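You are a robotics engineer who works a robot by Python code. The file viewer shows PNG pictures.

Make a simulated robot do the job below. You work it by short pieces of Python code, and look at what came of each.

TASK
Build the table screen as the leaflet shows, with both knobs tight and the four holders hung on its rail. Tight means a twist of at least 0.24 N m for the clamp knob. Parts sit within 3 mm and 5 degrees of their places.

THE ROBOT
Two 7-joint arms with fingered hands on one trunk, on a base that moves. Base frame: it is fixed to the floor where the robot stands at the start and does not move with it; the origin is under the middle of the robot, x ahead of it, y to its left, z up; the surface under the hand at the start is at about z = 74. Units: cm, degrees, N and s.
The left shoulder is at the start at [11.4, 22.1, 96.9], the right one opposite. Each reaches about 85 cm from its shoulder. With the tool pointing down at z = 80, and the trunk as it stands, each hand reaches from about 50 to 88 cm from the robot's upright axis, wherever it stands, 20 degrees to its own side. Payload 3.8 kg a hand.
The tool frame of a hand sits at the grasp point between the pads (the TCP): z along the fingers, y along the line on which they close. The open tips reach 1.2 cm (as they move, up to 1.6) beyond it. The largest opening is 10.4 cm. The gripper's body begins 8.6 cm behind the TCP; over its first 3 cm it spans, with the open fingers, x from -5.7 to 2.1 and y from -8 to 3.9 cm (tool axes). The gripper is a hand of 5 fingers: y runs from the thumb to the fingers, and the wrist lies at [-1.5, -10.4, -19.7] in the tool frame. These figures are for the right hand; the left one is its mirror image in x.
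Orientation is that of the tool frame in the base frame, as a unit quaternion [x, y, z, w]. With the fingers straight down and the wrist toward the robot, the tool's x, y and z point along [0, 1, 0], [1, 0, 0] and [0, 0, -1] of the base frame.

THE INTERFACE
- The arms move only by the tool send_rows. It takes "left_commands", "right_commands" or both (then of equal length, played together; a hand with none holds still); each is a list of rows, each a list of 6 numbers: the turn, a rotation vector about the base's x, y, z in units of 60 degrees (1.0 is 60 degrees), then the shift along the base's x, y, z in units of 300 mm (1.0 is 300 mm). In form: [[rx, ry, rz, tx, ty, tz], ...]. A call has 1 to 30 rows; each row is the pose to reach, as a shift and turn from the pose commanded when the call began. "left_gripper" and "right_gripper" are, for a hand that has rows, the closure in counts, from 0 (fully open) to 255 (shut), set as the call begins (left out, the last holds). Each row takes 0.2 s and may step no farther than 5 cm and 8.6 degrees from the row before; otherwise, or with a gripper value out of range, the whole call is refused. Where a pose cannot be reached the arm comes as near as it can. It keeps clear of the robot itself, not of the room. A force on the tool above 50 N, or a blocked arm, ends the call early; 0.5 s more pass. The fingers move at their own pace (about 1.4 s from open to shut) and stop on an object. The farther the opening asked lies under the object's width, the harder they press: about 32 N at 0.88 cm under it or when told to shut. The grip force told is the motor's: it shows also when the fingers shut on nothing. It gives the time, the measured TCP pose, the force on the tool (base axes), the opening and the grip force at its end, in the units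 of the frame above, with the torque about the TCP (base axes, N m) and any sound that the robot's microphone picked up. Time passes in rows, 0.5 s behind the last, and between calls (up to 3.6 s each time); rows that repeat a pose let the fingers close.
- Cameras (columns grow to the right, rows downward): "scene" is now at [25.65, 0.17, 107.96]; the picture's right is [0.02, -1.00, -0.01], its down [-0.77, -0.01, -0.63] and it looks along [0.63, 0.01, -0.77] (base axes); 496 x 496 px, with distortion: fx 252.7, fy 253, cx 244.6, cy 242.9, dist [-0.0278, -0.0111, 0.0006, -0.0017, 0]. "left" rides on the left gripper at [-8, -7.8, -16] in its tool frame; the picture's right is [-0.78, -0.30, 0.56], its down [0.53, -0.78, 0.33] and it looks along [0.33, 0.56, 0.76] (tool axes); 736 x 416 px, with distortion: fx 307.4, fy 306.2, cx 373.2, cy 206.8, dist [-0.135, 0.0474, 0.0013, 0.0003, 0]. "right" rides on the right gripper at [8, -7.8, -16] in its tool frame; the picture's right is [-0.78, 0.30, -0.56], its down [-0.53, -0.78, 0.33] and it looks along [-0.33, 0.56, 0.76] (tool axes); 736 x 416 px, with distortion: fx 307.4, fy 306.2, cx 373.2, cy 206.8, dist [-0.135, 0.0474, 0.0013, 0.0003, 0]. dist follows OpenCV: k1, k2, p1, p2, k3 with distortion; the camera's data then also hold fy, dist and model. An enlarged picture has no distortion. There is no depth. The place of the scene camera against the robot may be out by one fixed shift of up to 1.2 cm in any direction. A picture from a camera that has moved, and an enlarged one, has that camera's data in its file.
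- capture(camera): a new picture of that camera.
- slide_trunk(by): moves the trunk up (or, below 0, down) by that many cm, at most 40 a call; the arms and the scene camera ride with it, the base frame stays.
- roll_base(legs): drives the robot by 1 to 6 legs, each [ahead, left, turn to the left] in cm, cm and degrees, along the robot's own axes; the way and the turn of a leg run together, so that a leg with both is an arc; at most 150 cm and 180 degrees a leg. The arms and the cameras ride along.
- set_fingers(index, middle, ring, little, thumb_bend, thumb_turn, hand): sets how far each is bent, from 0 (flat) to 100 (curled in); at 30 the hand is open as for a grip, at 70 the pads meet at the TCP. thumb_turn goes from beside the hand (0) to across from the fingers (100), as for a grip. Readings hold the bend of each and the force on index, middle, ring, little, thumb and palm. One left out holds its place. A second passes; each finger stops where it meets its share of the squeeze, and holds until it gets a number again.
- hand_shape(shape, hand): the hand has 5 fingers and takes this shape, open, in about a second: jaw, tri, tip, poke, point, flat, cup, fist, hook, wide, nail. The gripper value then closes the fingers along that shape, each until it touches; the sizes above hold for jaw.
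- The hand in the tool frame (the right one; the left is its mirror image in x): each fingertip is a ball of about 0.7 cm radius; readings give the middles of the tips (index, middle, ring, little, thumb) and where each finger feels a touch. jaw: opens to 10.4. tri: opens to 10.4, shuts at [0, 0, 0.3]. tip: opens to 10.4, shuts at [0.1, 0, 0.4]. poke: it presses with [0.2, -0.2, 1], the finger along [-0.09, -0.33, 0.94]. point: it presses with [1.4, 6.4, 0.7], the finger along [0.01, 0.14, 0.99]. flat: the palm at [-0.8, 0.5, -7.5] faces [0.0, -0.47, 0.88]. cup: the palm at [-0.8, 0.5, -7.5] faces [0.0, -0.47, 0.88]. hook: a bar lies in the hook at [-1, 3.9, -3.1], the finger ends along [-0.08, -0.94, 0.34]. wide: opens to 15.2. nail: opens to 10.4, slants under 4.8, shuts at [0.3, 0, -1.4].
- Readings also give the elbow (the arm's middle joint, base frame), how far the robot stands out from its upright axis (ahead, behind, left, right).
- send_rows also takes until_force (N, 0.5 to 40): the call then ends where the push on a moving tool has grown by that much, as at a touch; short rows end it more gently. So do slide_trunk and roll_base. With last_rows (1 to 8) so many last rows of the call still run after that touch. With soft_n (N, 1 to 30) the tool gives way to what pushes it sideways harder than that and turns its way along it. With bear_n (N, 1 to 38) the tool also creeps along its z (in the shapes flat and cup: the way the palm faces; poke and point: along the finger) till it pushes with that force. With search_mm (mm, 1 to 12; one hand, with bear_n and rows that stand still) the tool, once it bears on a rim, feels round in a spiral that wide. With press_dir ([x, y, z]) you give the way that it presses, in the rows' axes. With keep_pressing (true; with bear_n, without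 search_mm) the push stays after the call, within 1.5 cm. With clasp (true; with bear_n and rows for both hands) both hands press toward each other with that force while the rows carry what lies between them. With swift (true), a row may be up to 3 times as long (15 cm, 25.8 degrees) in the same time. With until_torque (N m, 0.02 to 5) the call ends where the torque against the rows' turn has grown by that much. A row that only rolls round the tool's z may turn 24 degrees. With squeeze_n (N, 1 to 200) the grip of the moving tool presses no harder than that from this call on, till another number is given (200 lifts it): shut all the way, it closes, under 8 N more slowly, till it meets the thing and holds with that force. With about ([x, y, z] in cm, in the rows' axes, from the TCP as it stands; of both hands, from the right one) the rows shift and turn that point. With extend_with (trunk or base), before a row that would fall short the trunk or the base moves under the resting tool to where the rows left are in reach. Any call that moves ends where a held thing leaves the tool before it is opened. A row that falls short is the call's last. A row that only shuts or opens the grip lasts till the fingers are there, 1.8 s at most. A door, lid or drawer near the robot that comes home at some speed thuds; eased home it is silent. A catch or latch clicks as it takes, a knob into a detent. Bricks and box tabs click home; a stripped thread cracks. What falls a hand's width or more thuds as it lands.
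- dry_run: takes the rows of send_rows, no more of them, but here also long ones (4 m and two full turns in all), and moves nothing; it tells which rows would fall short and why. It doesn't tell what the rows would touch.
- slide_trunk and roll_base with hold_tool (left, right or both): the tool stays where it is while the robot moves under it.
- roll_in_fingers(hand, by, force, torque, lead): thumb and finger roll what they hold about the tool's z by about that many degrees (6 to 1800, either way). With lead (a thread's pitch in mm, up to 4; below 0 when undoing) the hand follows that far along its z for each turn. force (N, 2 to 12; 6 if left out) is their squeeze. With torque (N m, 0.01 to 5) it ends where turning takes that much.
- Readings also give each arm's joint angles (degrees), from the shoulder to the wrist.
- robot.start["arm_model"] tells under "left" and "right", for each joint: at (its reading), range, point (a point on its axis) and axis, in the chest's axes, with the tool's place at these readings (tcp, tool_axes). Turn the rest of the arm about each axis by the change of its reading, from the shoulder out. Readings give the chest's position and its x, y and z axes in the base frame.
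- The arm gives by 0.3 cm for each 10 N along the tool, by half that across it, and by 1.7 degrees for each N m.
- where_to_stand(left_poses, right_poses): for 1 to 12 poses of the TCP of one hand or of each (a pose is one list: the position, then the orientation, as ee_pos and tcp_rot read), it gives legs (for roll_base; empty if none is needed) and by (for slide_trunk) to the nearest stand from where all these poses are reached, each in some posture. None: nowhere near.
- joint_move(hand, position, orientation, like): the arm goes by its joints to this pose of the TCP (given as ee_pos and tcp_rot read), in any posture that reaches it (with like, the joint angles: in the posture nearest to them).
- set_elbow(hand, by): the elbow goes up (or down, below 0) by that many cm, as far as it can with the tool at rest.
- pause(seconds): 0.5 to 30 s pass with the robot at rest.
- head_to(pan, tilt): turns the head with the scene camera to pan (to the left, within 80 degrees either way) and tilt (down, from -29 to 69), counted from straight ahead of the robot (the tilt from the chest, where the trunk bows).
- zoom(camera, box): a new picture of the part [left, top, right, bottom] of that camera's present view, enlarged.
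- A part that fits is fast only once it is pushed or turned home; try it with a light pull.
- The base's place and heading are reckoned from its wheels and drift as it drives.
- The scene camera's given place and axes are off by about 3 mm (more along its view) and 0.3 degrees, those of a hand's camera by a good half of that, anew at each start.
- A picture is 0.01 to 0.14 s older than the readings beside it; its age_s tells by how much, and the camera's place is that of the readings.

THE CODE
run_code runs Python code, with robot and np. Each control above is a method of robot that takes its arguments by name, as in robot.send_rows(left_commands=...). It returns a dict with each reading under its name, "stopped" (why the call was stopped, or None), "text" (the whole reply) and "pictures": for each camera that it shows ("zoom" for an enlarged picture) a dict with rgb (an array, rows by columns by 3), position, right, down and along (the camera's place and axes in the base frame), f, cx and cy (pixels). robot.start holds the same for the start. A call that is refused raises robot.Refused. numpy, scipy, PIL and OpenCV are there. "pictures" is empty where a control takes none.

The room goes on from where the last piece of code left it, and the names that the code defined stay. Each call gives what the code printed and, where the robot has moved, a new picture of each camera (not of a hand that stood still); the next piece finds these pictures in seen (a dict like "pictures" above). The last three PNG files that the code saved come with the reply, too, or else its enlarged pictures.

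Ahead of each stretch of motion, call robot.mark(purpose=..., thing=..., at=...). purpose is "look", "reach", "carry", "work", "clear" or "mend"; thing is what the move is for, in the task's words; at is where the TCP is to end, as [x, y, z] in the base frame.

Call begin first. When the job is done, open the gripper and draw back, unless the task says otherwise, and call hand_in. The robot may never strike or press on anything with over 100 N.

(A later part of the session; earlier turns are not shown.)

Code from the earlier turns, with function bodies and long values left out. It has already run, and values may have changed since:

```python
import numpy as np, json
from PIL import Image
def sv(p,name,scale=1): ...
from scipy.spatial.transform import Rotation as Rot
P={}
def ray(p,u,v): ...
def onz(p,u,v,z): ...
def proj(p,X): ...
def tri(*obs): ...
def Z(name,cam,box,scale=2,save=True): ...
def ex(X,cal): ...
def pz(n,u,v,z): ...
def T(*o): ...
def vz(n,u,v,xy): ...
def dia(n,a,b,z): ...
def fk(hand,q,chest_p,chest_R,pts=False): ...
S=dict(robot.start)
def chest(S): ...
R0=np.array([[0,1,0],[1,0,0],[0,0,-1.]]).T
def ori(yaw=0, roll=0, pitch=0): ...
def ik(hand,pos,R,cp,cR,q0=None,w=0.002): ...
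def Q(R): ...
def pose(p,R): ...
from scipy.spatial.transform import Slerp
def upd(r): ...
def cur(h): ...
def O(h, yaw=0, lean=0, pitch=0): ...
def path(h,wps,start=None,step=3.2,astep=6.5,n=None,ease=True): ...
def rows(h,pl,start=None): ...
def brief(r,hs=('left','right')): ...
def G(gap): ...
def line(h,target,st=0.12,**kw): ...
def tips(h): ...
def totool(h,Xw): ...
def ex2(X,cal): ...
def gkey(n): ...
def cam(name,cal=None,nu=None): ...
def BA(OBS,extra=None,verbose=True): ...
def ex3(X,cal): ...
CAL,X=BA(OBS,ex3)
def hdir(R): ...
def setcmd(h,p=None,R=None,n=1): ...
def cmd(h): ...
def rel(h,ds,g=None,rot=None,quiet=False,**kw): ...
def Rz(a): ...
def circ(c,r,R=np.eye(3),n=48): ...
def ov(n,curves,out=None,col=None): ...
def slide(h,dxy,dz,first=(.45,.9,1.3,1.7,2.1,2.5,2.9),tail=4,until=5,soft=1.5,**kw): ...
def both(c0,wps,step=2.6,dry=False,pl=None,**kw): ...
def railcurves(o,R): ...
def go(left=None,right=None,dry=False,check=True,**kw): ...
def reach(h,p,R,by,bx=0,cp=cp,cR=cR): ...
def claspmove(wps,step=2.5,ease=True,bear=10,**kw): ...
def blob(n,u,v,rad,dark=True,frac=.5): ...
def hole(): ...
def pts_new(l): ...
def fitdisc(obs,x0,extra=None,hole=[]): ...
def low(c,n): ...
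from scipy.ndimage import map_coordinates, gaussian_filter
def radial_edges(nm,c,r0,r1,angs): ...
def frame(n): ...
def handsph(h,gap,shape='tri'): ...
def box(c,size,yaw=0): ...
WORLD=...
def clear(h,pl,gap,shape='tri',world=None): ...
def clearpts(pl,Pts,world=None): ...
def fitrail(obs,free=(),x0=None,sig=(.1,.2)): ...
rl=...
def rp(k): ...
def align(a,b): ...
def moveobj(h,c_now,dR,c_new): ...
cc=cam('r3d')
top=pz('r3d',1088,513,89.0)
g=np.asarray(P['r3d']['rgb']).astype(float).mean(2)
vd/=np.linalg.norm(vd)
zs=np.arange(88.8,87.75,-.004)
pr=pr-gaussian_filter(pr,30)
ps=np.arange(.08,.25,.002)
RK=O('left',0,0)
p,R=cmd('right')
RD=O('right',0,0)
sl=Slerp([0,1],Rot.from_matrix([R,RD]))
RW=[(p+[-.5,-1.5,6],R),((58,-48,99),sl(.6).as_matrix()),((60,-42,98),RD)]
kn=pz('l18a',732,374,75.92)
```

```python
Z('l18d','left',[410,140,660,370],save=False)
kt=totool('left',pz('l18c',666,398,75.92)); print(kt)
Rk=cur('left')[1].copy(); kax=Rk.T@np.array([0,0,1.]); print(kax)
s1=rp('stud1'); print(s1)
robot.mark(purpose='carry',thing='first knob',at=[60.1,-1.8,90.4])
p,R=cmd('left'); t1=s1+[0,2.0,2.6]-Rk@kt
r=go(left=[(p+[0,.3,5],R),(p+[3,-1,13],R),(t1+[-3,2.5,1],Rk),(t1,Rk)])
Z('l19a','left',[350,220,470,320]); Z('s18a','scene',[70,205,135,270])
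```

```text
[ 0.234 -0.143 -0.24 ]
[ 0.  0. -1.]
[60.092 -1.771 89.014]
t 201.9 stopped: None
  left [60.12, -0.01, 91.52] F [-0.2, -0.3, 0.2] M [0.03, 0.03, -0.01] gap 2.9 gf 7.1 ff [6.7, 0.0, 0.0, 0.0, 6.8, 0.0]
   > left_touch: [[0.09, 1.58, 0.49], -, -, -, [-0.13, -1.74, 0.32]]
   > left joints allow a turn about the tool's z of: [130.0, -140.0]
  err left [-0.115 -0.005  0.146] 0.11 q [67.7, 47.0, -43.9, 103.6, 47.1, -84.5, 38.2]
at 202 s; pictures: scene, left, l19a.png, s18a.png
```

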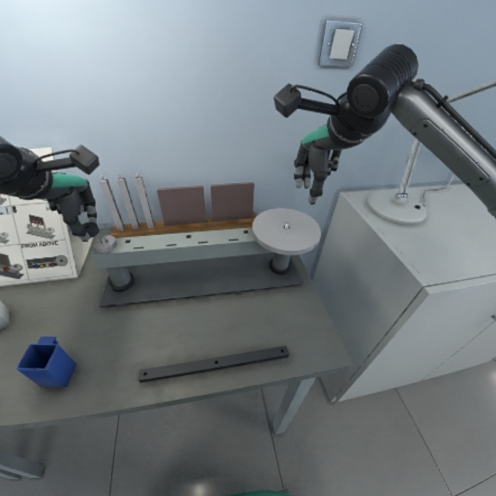

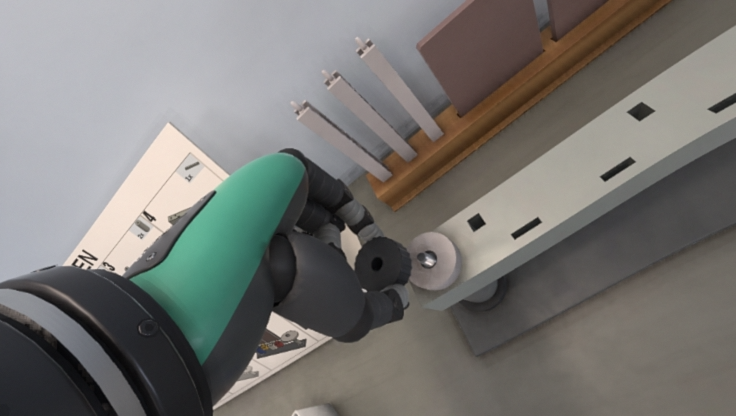

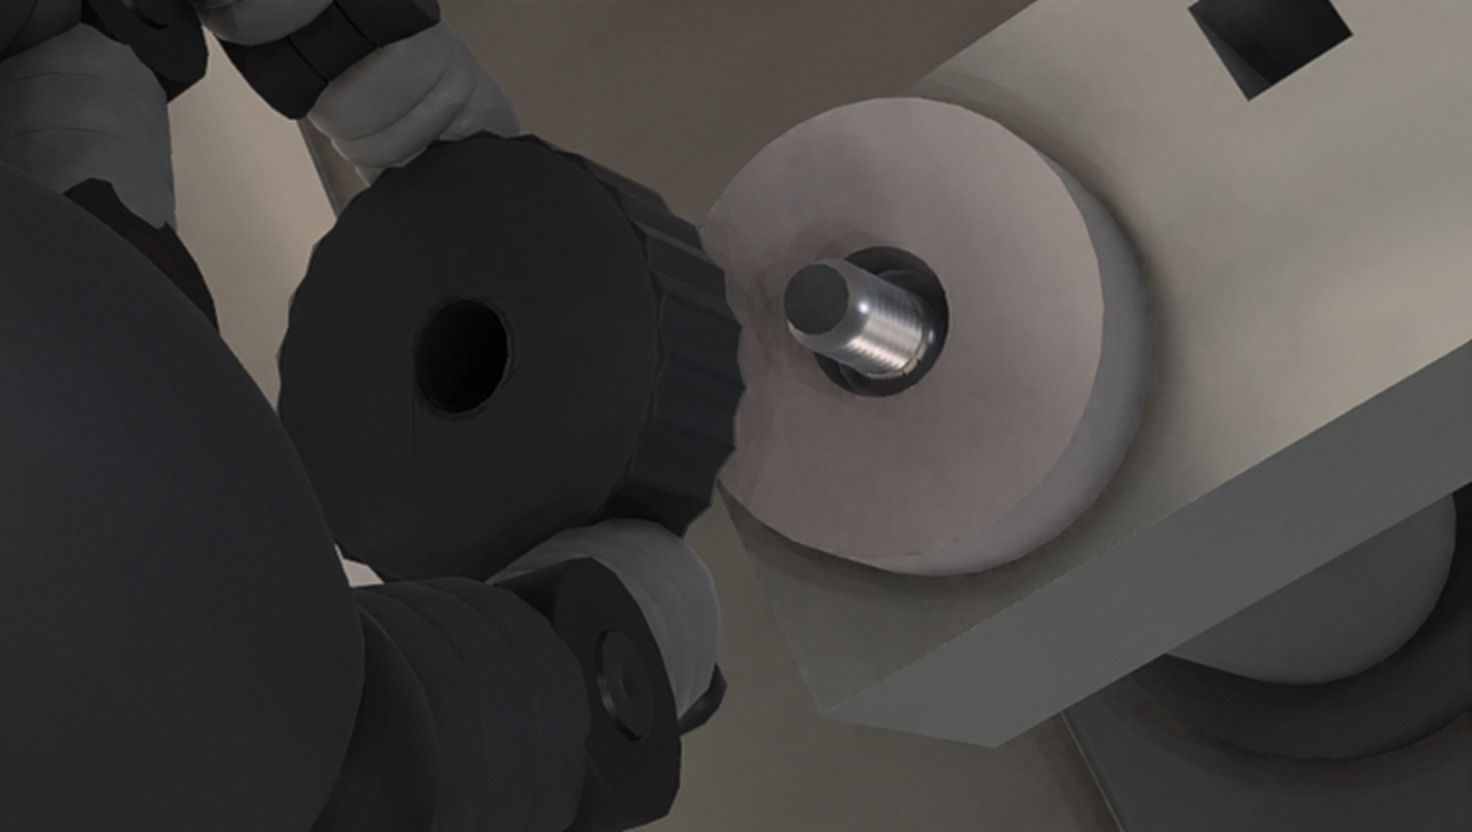

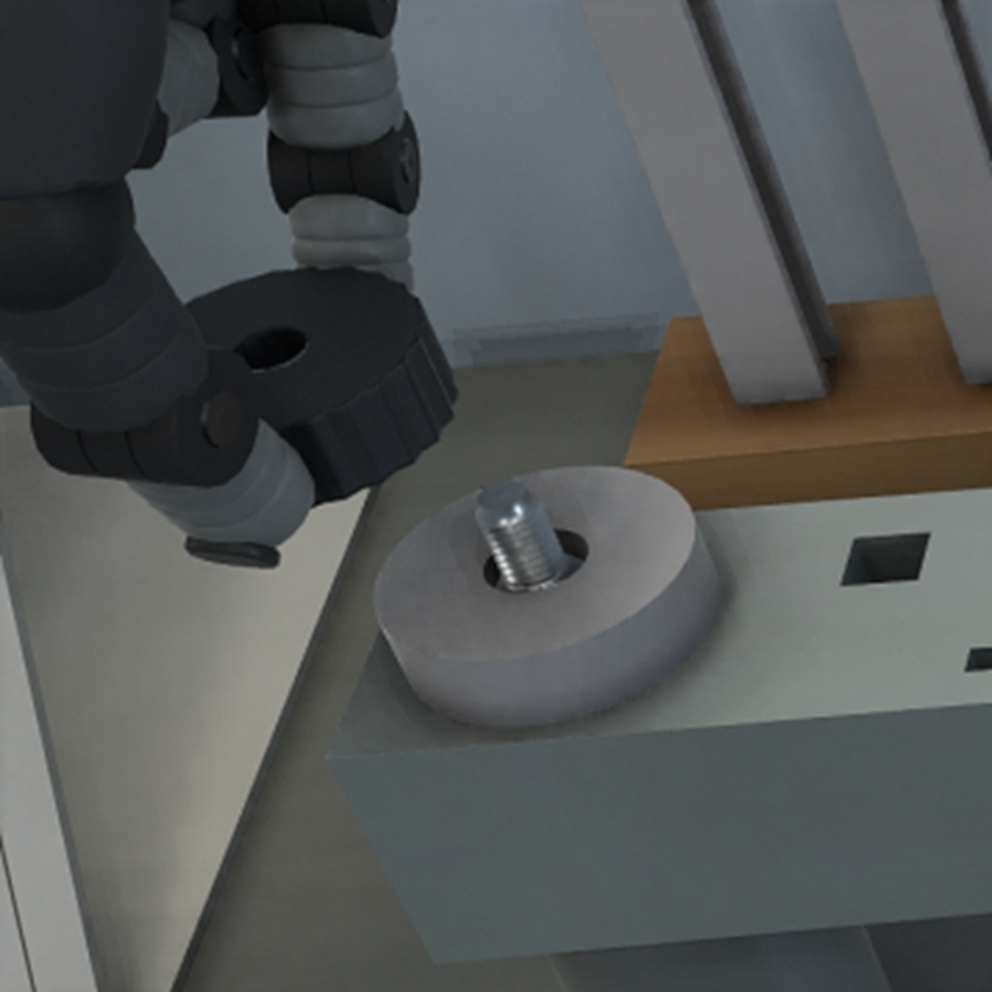

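```python
a,ra=T(('l19a',816,298),('s18a',503,492)); b,rb=T(('l19a',463,356),('s18a',268,348)); print(a,ra,b,rb,cur('left')[0]+cur('left')[1]@kt)
d=a-b; zt0=d[2]+1.82   # drop at which the knob's underside is level with the stud's top
ds=[[d[0]*k,d[1]*k,(zt0+.25)*k] for k in (.25,.55,.85,1,1)]+[[d[0],d[1],zt0+.25-.1*i] for i in range(1,9)]
r=rel('left',ds,until_force=2.5)
print('sunk',r['left_ee_pos'][2]-(91.52+zt0))
Z('l19b','left',[340,220,440,310]); Z('s18b','scene',[70,205,135,270])
```

```text
[60.019 -1.759 89.146] [0.01, 0.01] [59.965  0.188 91.732] [0.04, 0.04] [59.978  0.224 91.761]
t 204.8 stopped: stopped in row 11 (left hand): the force on the tool changed by as much as was asked; the commanded pose now lies on the row's line, as far along as the tool got
  left [60.37, -1.95, 90.6] F [0.6, 0.2, 0.1] M [0.02, 0.01, 0.02] gap 2.83 gf 7.0 ff [7.3, 0.0, 0.1, 0.0, 7.2, 0.0]
   > left_touch: [[-0.04, 1.74, 0.4], -, -, -, [-0.12, -1.73, 0.33]]
   > left joints allow a turn about the tool's z of: [130.0, -140.0]
   > stopped in row 11 (left hand): the force on the tool changed by as much as was asked; the commanded pose now lies on the row's line, as far along as the tool got
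sunk -0.1540789648915819
at 205 s; pictures: scene, left, l19b.png, s18b.png
```

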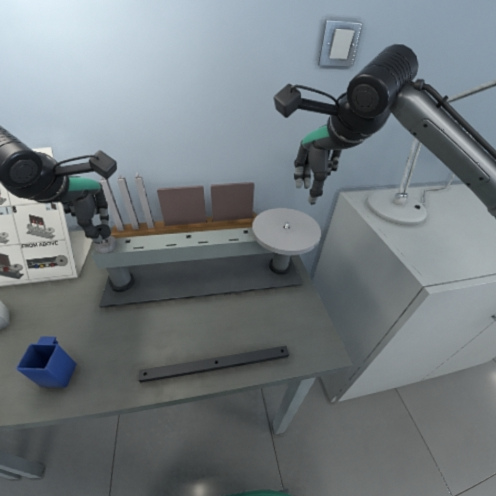

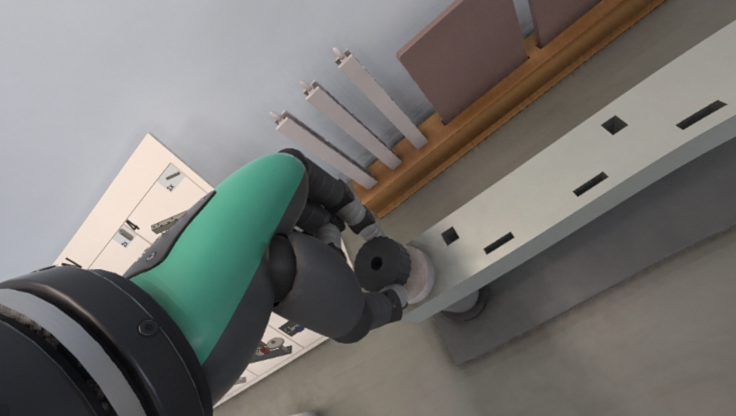

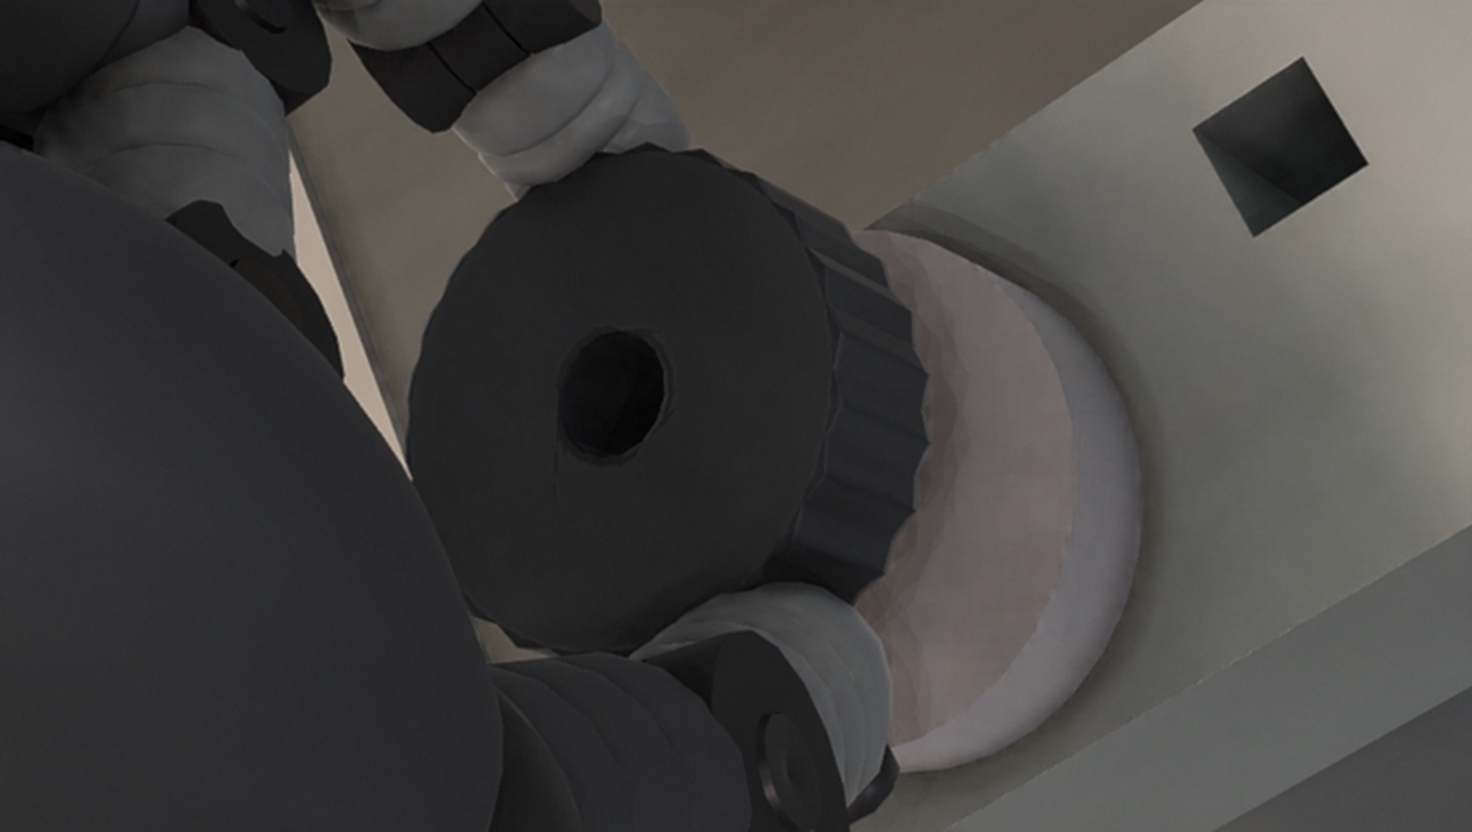

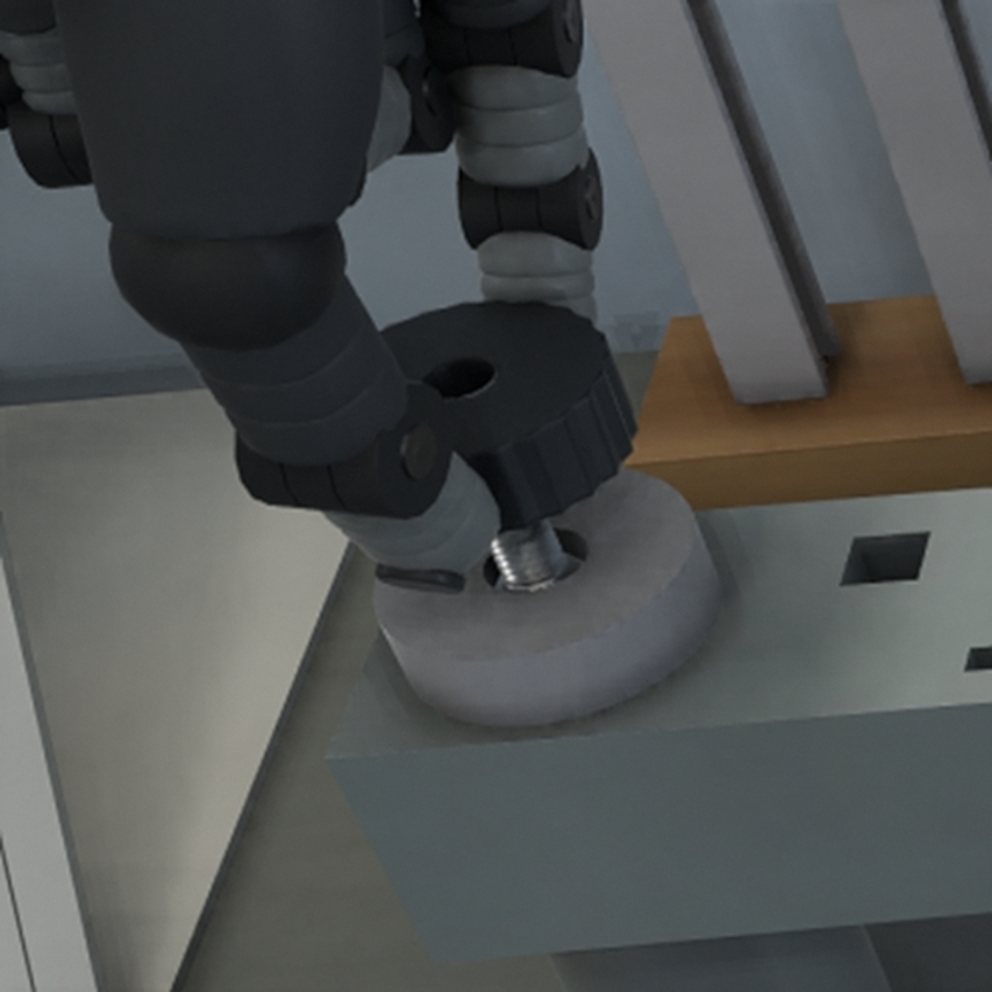

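```python
b0=T(('l19b',614,395),('s18b',458,378)); print(b0)
robot.mark(purpose='work',thing='first knob',at=[60.3,-1.9,89.5])
r=rel('left',[[-.05,.03,0]]*3,bear_n=2.5,keep_pressing=True)
r=upd(robot.roll_in_fingers(hand='left',by=360,force=5,lead=1.25,torque=0.15)); brief(r,('left',)); setcmd('left')
Z('l19c','left',[340,220,440,310]); Z('s18c','scene',[70,205,135,270])
```

```text
(array([60.199, -1.759, 90.924]), [0.02, 0.02])
t 205.7 stopped: None
  left [60.21, -2.01, 90.29] F [-1.2, -0.4, -0.5] M [0.01, 0.01, 0.02] gap 2.86 gf 6.8 ff [6.9, 0.1, 0.1, 0.0, 7.4, 0.0]
   > left_mean force: [0.01, -0.37, -0.18]
   > left_touch: [[0.06, 1.59, 0.34], -, -, -, [0.03, -1.77, 0.25]]
   > right_mean force: [0.16, -0.07, -0.12]
   > left joints allow a turn about the tool's z of: [130.0, -140.0]
t 230.1 stopped: None
  left [60.26, -1.91, 88.83] F [-0.5, -0.1, -0.3] M [0.03, -0.01, -0.03] gap 3.5 gf 0.1 ff [0.0, 0.0, 0.1, 0.1, 0.0, 0.0]
   > fingers rolled: 358.0
   > strokes: 12
at 230 s; pictures: scene, left, l19c.png, s18c.png
```

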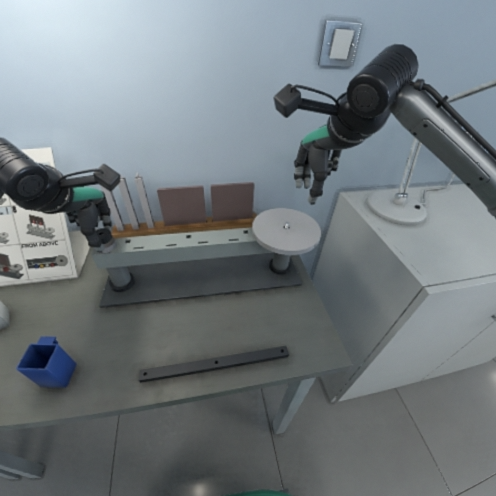

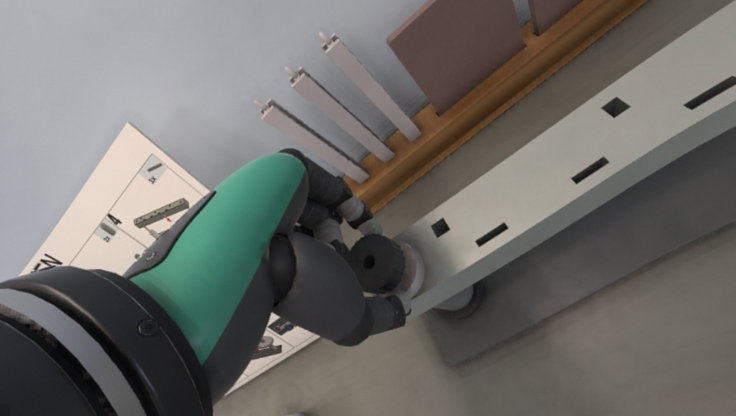

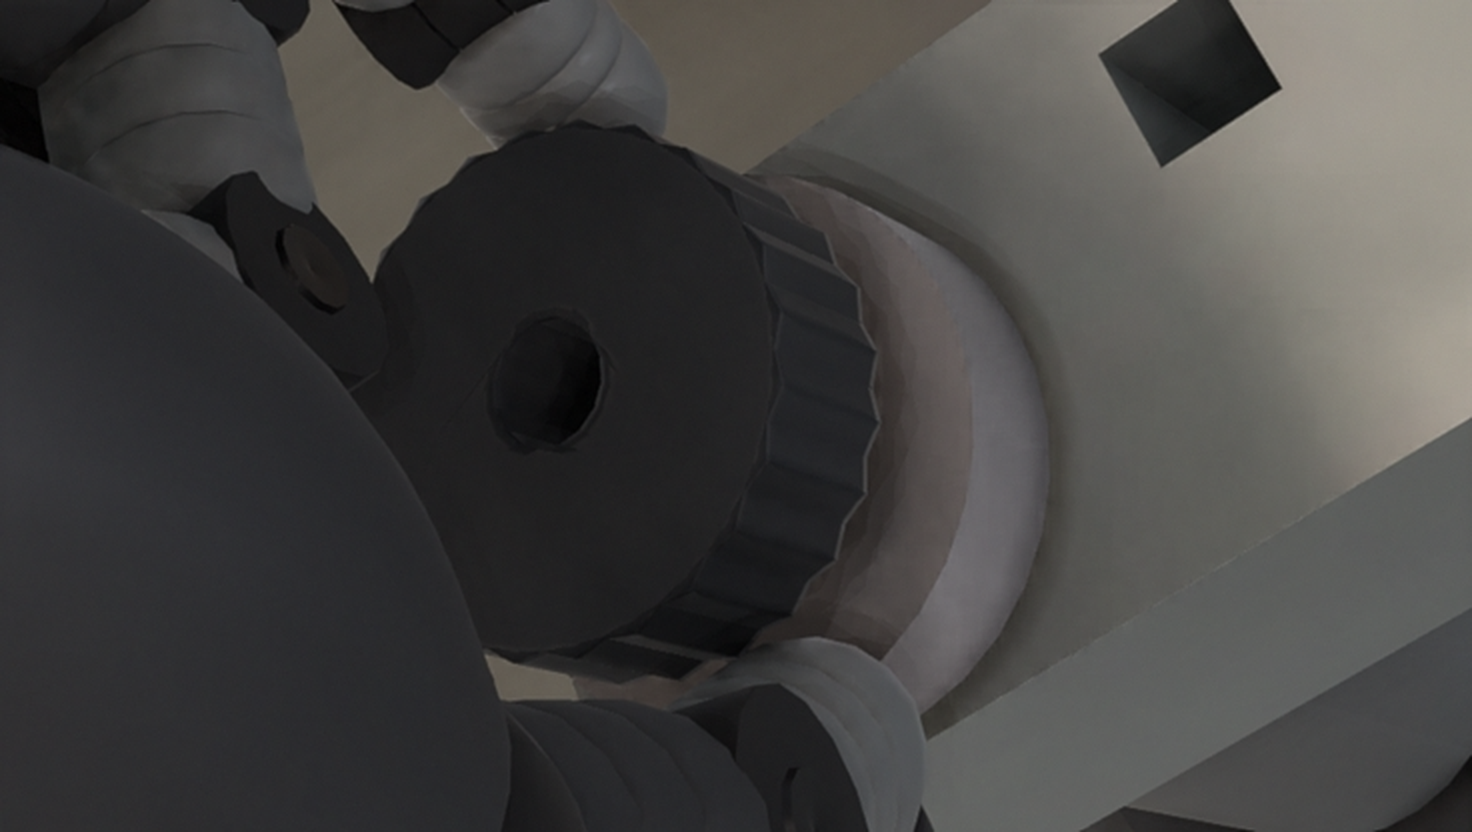

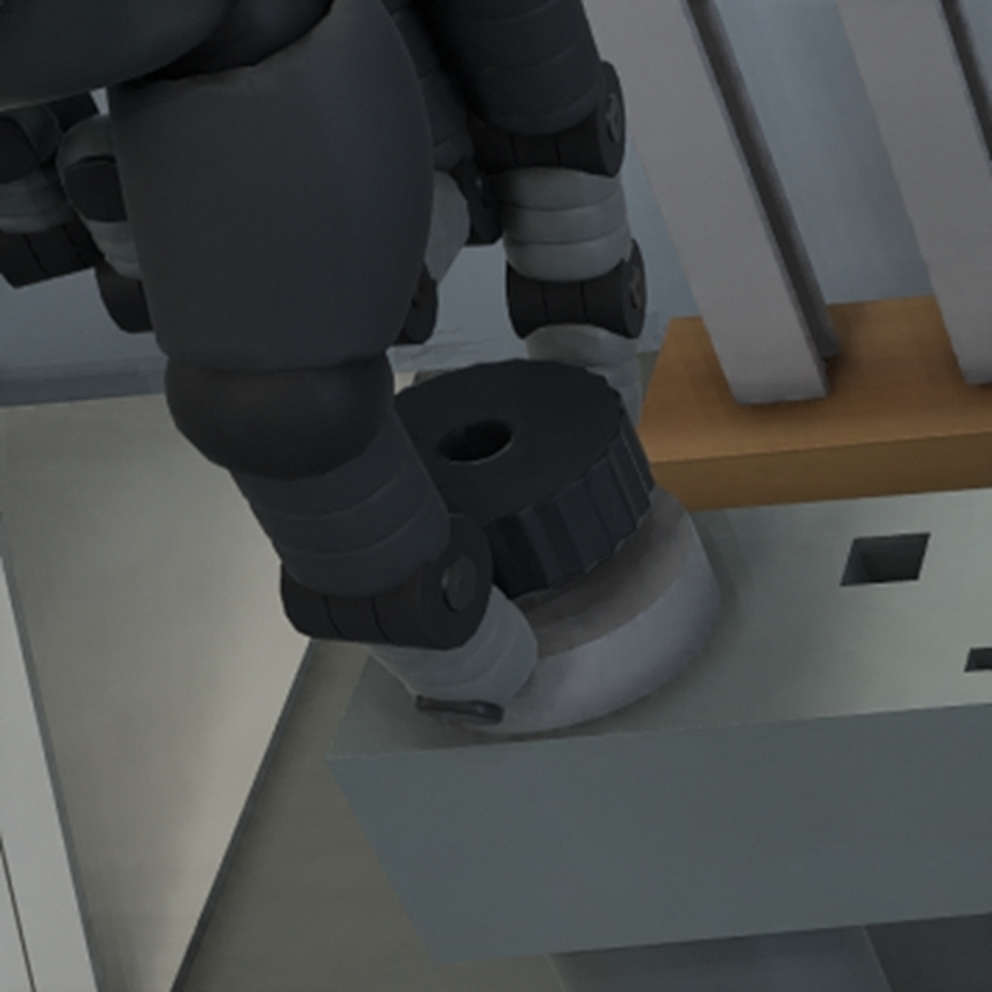

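```python
b1,rb=T(('l19c',550,381),('s18c',476,441)); print(b1,rb)
p,R=cmd('left')
r=go(left=[((b1[0]+.12,b1[1]-.15,b1[2]-.42),Rk)],step=.6,quiet=True)
r=upd(robot.roll_in_fingers(hand='left',by=1800,force=7,lead=1.25,torque=0.32)); brief(r,('left',)); setcmd('left')
Z('l19d','left',[340,220,440,310]); Z('s18d','scene',[70,205,135,270])
```

```text
[59.671 -1.94  90.296] [0.04, 0.04]
t 310.4 stopped: the grip shut on nothing
  left [58.54, -0.02, 89.54] F [0.2, 1.6, -0.1] M [0.01, 0.0, 0.02] gap 0.01 gf 6.9 ff [0.0, 0.1, 0.0, 0.1, 3.2, 0.0]
   > left_mean force: [0.24, 3.3, 0.11]
   > left_touch: [-, -, -, -, [0.2, -0.99, 0.37]]
   > right_mean force: [-0.22, -0.1, 0.23]
   > fingers rolled: 1051.0
   > strokes: 27
   > stopped: the grip shut on nothing
at 310 s; pictures: scene, left, l19d.png, s18d.png
```

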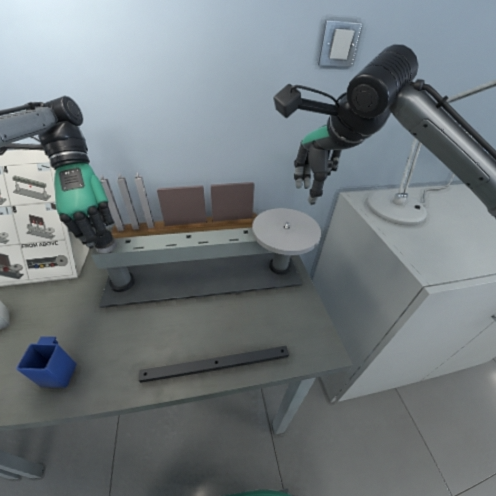

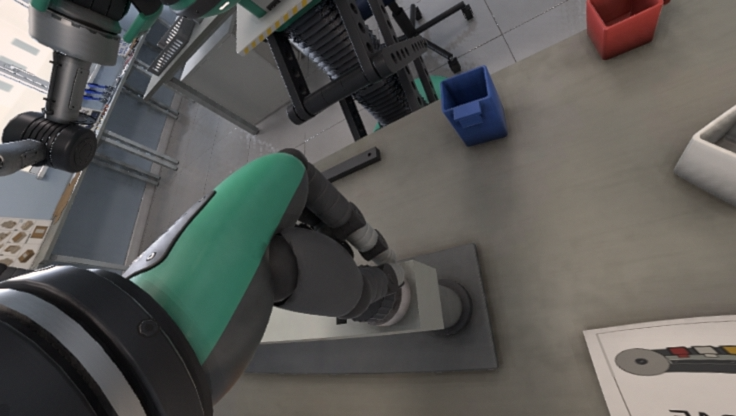

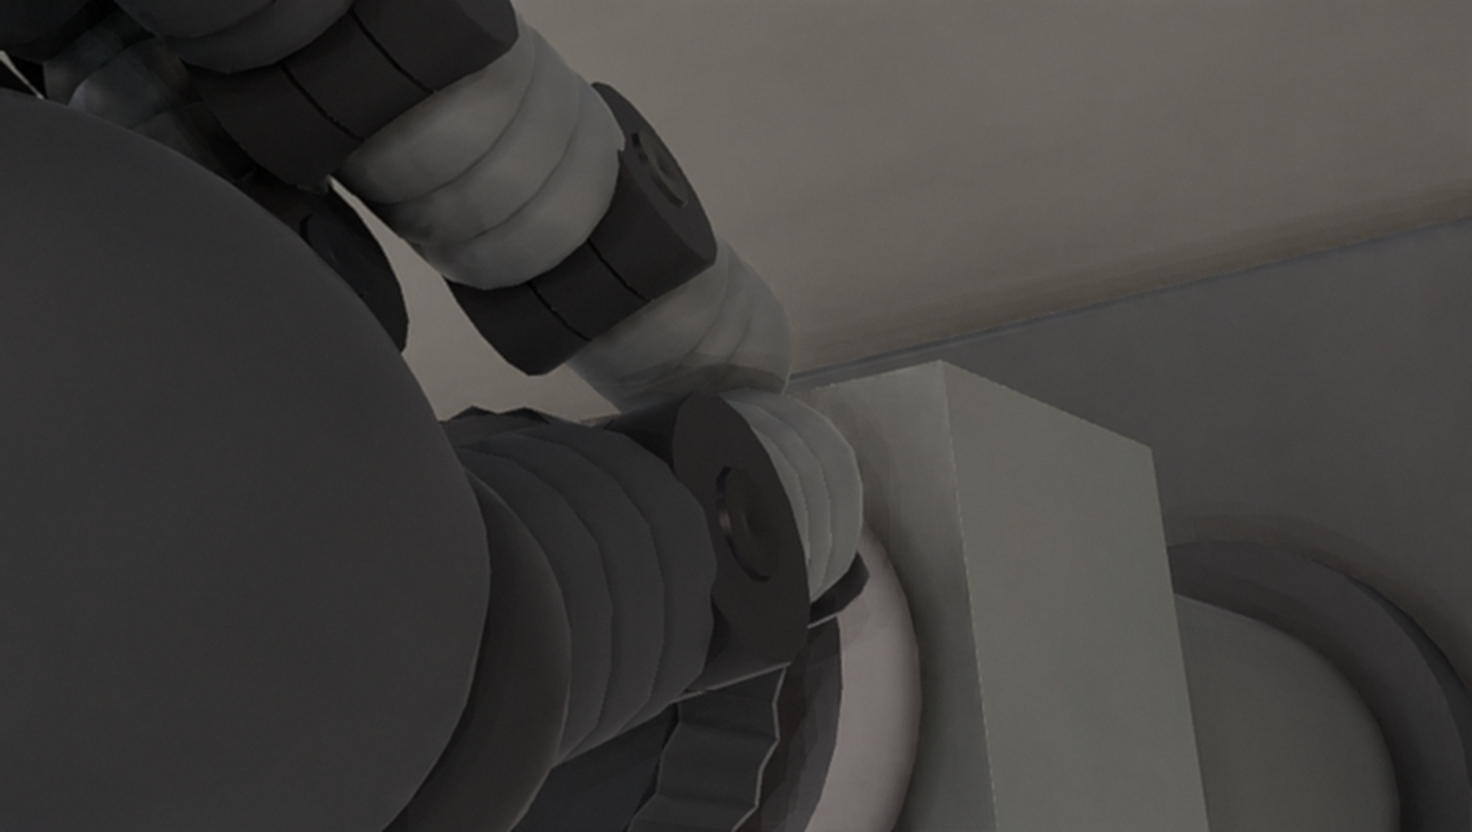

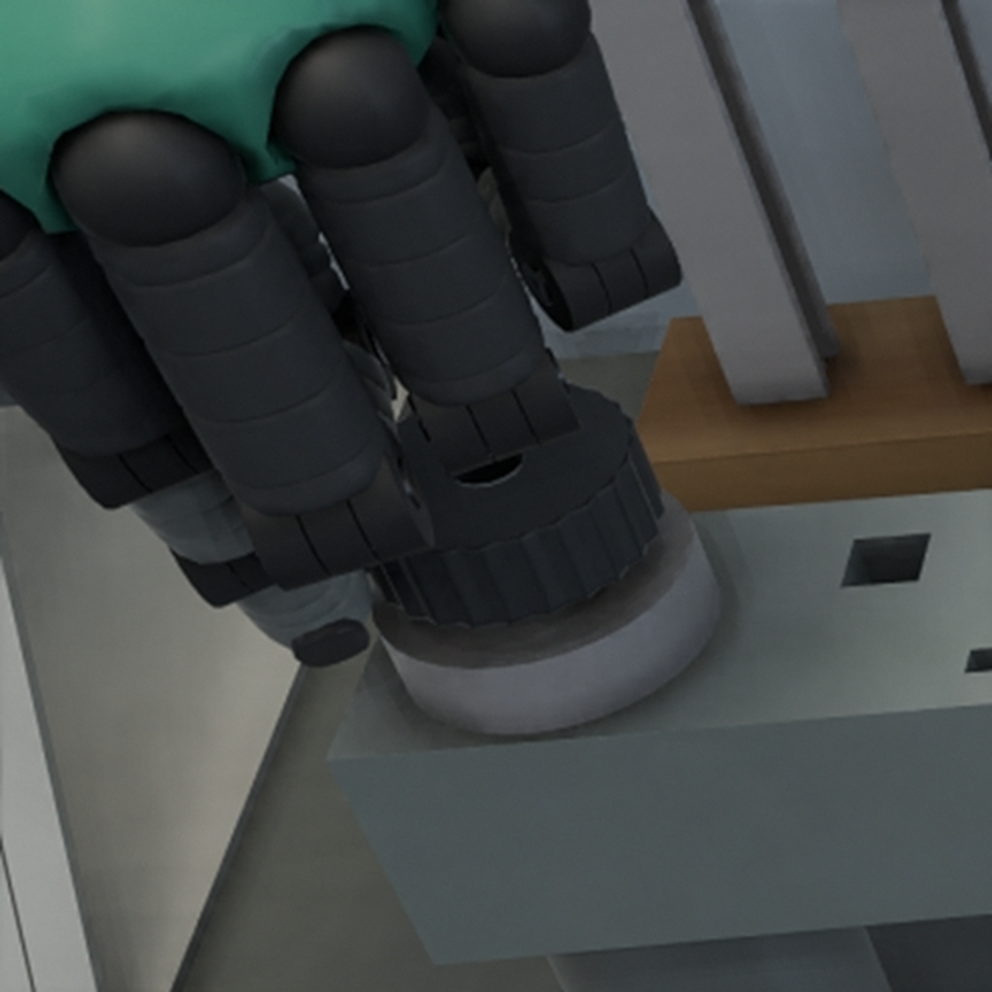

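```python
print(r['text'])
print(vz('s18d',487,463,[60.03,-1.76]),vz('s18c',476,441,[60.03,-1.76]),vz('s18b',458,378,[60.03,-1.76]))
p,R=cur('left'); print(Rot.from_matrix(R@R0.T).as_euler('zyx',degrees=True))
for zk,n in ((89.67,'s18d'),(90.3,'s18c')):
    ov(n,[circ([60.03,-1.76,zk],1.72),circ([60.03,-1.76,zk-1.4],1.78),circ([60.03,-1.76,zk],.42),circ([60.03,-1.76,87.86],1.98)])
Z('l19e','left',[300,220,520,400],save=False); zk=89.67
ov('l19e',[circ([60.03,-1.76,zk],1.72),circ([60.03,-1.76,zk-1.4],1.78),circ([60.03,-1.76,zk],.42),circ([60.03,-1.76,87.86],1.98)]+railcurves(rl[:3],Rz(rl[3]))[:2])
```

```text
time_s: 310.4
left_ee_pos: [58.54, -0.02, 89.54]
left_tcp_rot: [0.816, -0.578, 0.003, 0.0]
left_wrist_force: [0.2, 1.6, -0.1]
left_mean force: [0.24, 3.3, 0.11]
left_moment: [0.01, 0.0, 0.02]
left_finger_gap: 0.01
left_gripper_force: 6.9
left_shape: tip
left_bend: [70.0, 93.0, 95.0, 96.0, 70.0, 100.0]
left_finger forces: [0.0, 0.1, 0.0, 0.1, 3.2, 0.0]
left_fingertips: [[-0.27, 0.37, 0.39], [0.94, -0.41, -4.7], [2.55, -0.73, -5.51], [3.61, -0.75, -6.17], [-0.13, -0.89, 0.4]]
left_touch: [-, -, -, -, [0.2, -0.99, 0.37]]
left_joint angles: [111.1, 7.2, -147.1, 21.2, 161.1, -115.3, -154.9]
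left_elbow: [35.67, 2.23, 111.56]
right_ee_pos: [59.93, -41.96, 97.88]
right_tcp_rot: [0.708, 0.706, -0.001, -0.001]
right_wrist_force: [-0.3, -0.2, -0.2]
right_mean force: [-0.22, -0.1, 0.23]
right_moment: [-0.04, -0.01, -0.01]
right_finger_gap: 4.32
right_gripper_force: 0.0
right_shape: tri
right_bend: [54.0, 54.0, 95.0, 96.0, 52.0, 100.0]
right_finger forces: [0.0, 0.1, 0.0, 0.1, 0.0, 0.1]
right_fingertips: [[0.96, 2.79, 0.4], [-0.94, 2.75, 0.46], [-2.53, -0.72, -5.57], [-3.65, -0.89, -6.05], [0.01, -2.88, 0.21]]
right_joint angles: [78.9, 46.7, -47.4, 103.9, 52.4, -91.7, 42.6]
right_elbow: [28.5, -63.67, 102.84]
trunk travel left (down, up): [-17.7, 27.9]
robot x, y, heading: [0.34, -22.67, 1.0]
stands out: [74.1, 32.2, 32.9, 49.8]
chest position: [3.16, -22.42, 110.05]
chest axes: [[0.9789, 0.0174, -0.2034], [-0.0178, 0.9998, -0.0003], [0.2033, 0.0039, 0.9791]]
head pan, tilt: [-8.0, 30.0]
fingers rolled: 1051.0
strokes: 27
stopped: the grip shut on nothing
(array([60.006, -1.717, 89.66 ]), np.float64(0.04901394839843744)) (array([60.007, -1.718, 90.041]), np.float64(0.04795762843867928)) (array([60.06 , -1.815, 91.032]), np.float64(0.062320816926831585))
[-160.623   -0.281   -0.199]
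at 310 s; pictures: s18d_o.png, s18c_o.png, l19e_o.png
```

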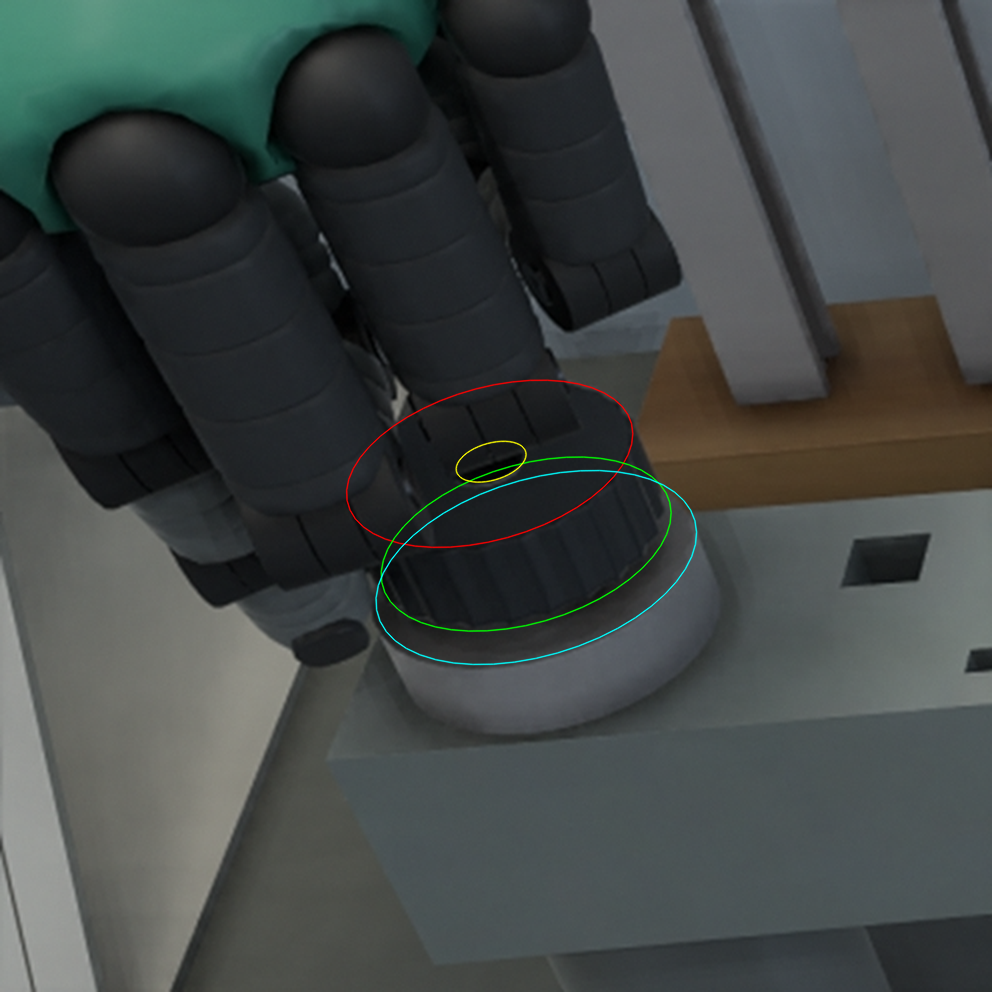

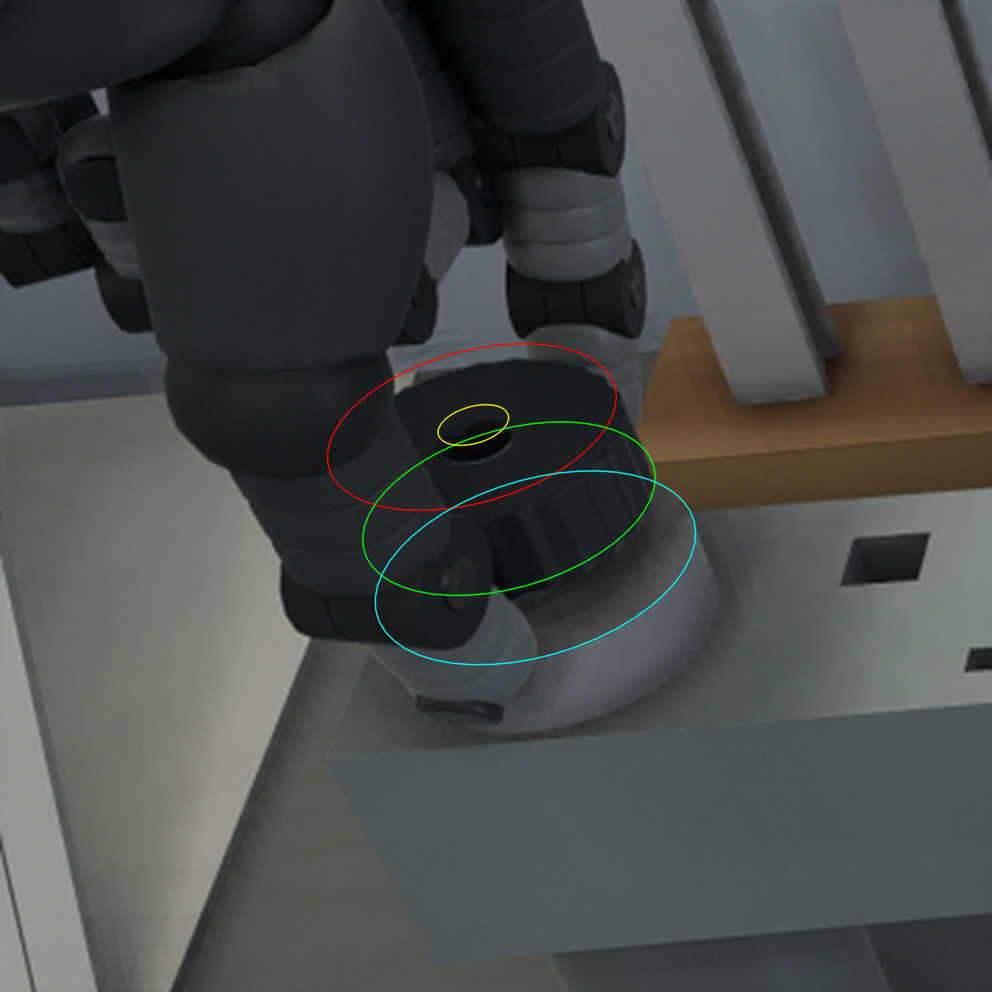

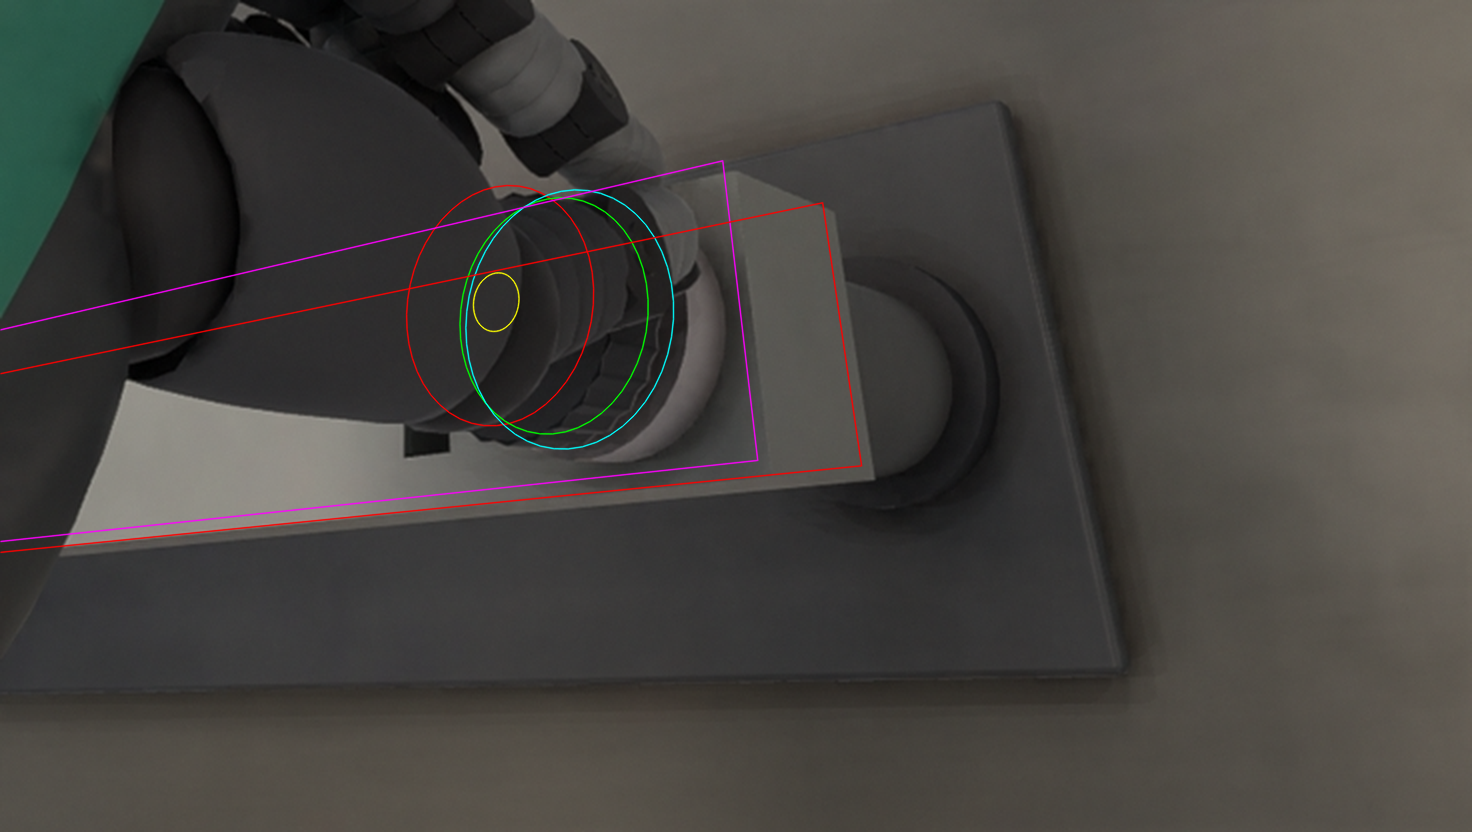

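```python
for k in ('left_ee_pos','left_tcp_rot','left_wrist_force','left_fingertips','left_joint angles','left_elbow','left_touch','left_bend',"left joints allow a turn about the tool's z of",'right_ee_pos','right_joint angles'): print(k,S[k])
r=robot.capture(camera='scene'); Image.fromarray(np.asarray(r['pictures']['scene']['rgb']).astype('uint8')).resize((992,992),Image.LANCZOS).save('sc.png')
r=robot.capture(camera='left'); Image.fromarray(np.asarray(r['pictures']['left']['rgb']).astype('uint8')).resize((1472,832),Image.LANCZOS).save('lc.png')
print(tips('left'))
```

```text
left_ee_pos [58.54, -0.02, 89.54]
left_tcp_rot [0.816, -0.578, 0.003, 0.0]
left_wrist_force [0.2, 1.6, -0.1]
left_fingertips [[-0.27, 0.37, 0.39], [0.94, -0.41, -4.7], [2.55, -0.73, -5.51], [3.61, -0.75, -6.17], [-0.13, -0.89, 0.4]]
left_joint angles [111.1, 7.2, -147.1, 21.2, 161.1, -115.3, -154.9]
left_elbow [35.67, 2.23, 111.56]
left_touch [None, None, None, None, [0.2, -0.99, 0.37]]
left_bend [70.0, 93.0, 95.0, 96.0, 70.0, 100.0]
left joints allow a turn about the tool's z of [130.0, -140.0]
right_ee_pos [59.93, -41.96, 97.88]
right_joint angles [78.9, 46.7, -47.4, 103.9, 52.4, -91.7, 42.6]
[[58.103  0.111 89.147]
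 [59.216 -0.754 94.246]
 [60.048 -2.164 95.065]
 [60.415 -3.155 95.73 ]
 [59.338  0.397 89.142]]
at 310 s; pictures: sc.png, lc.png
```

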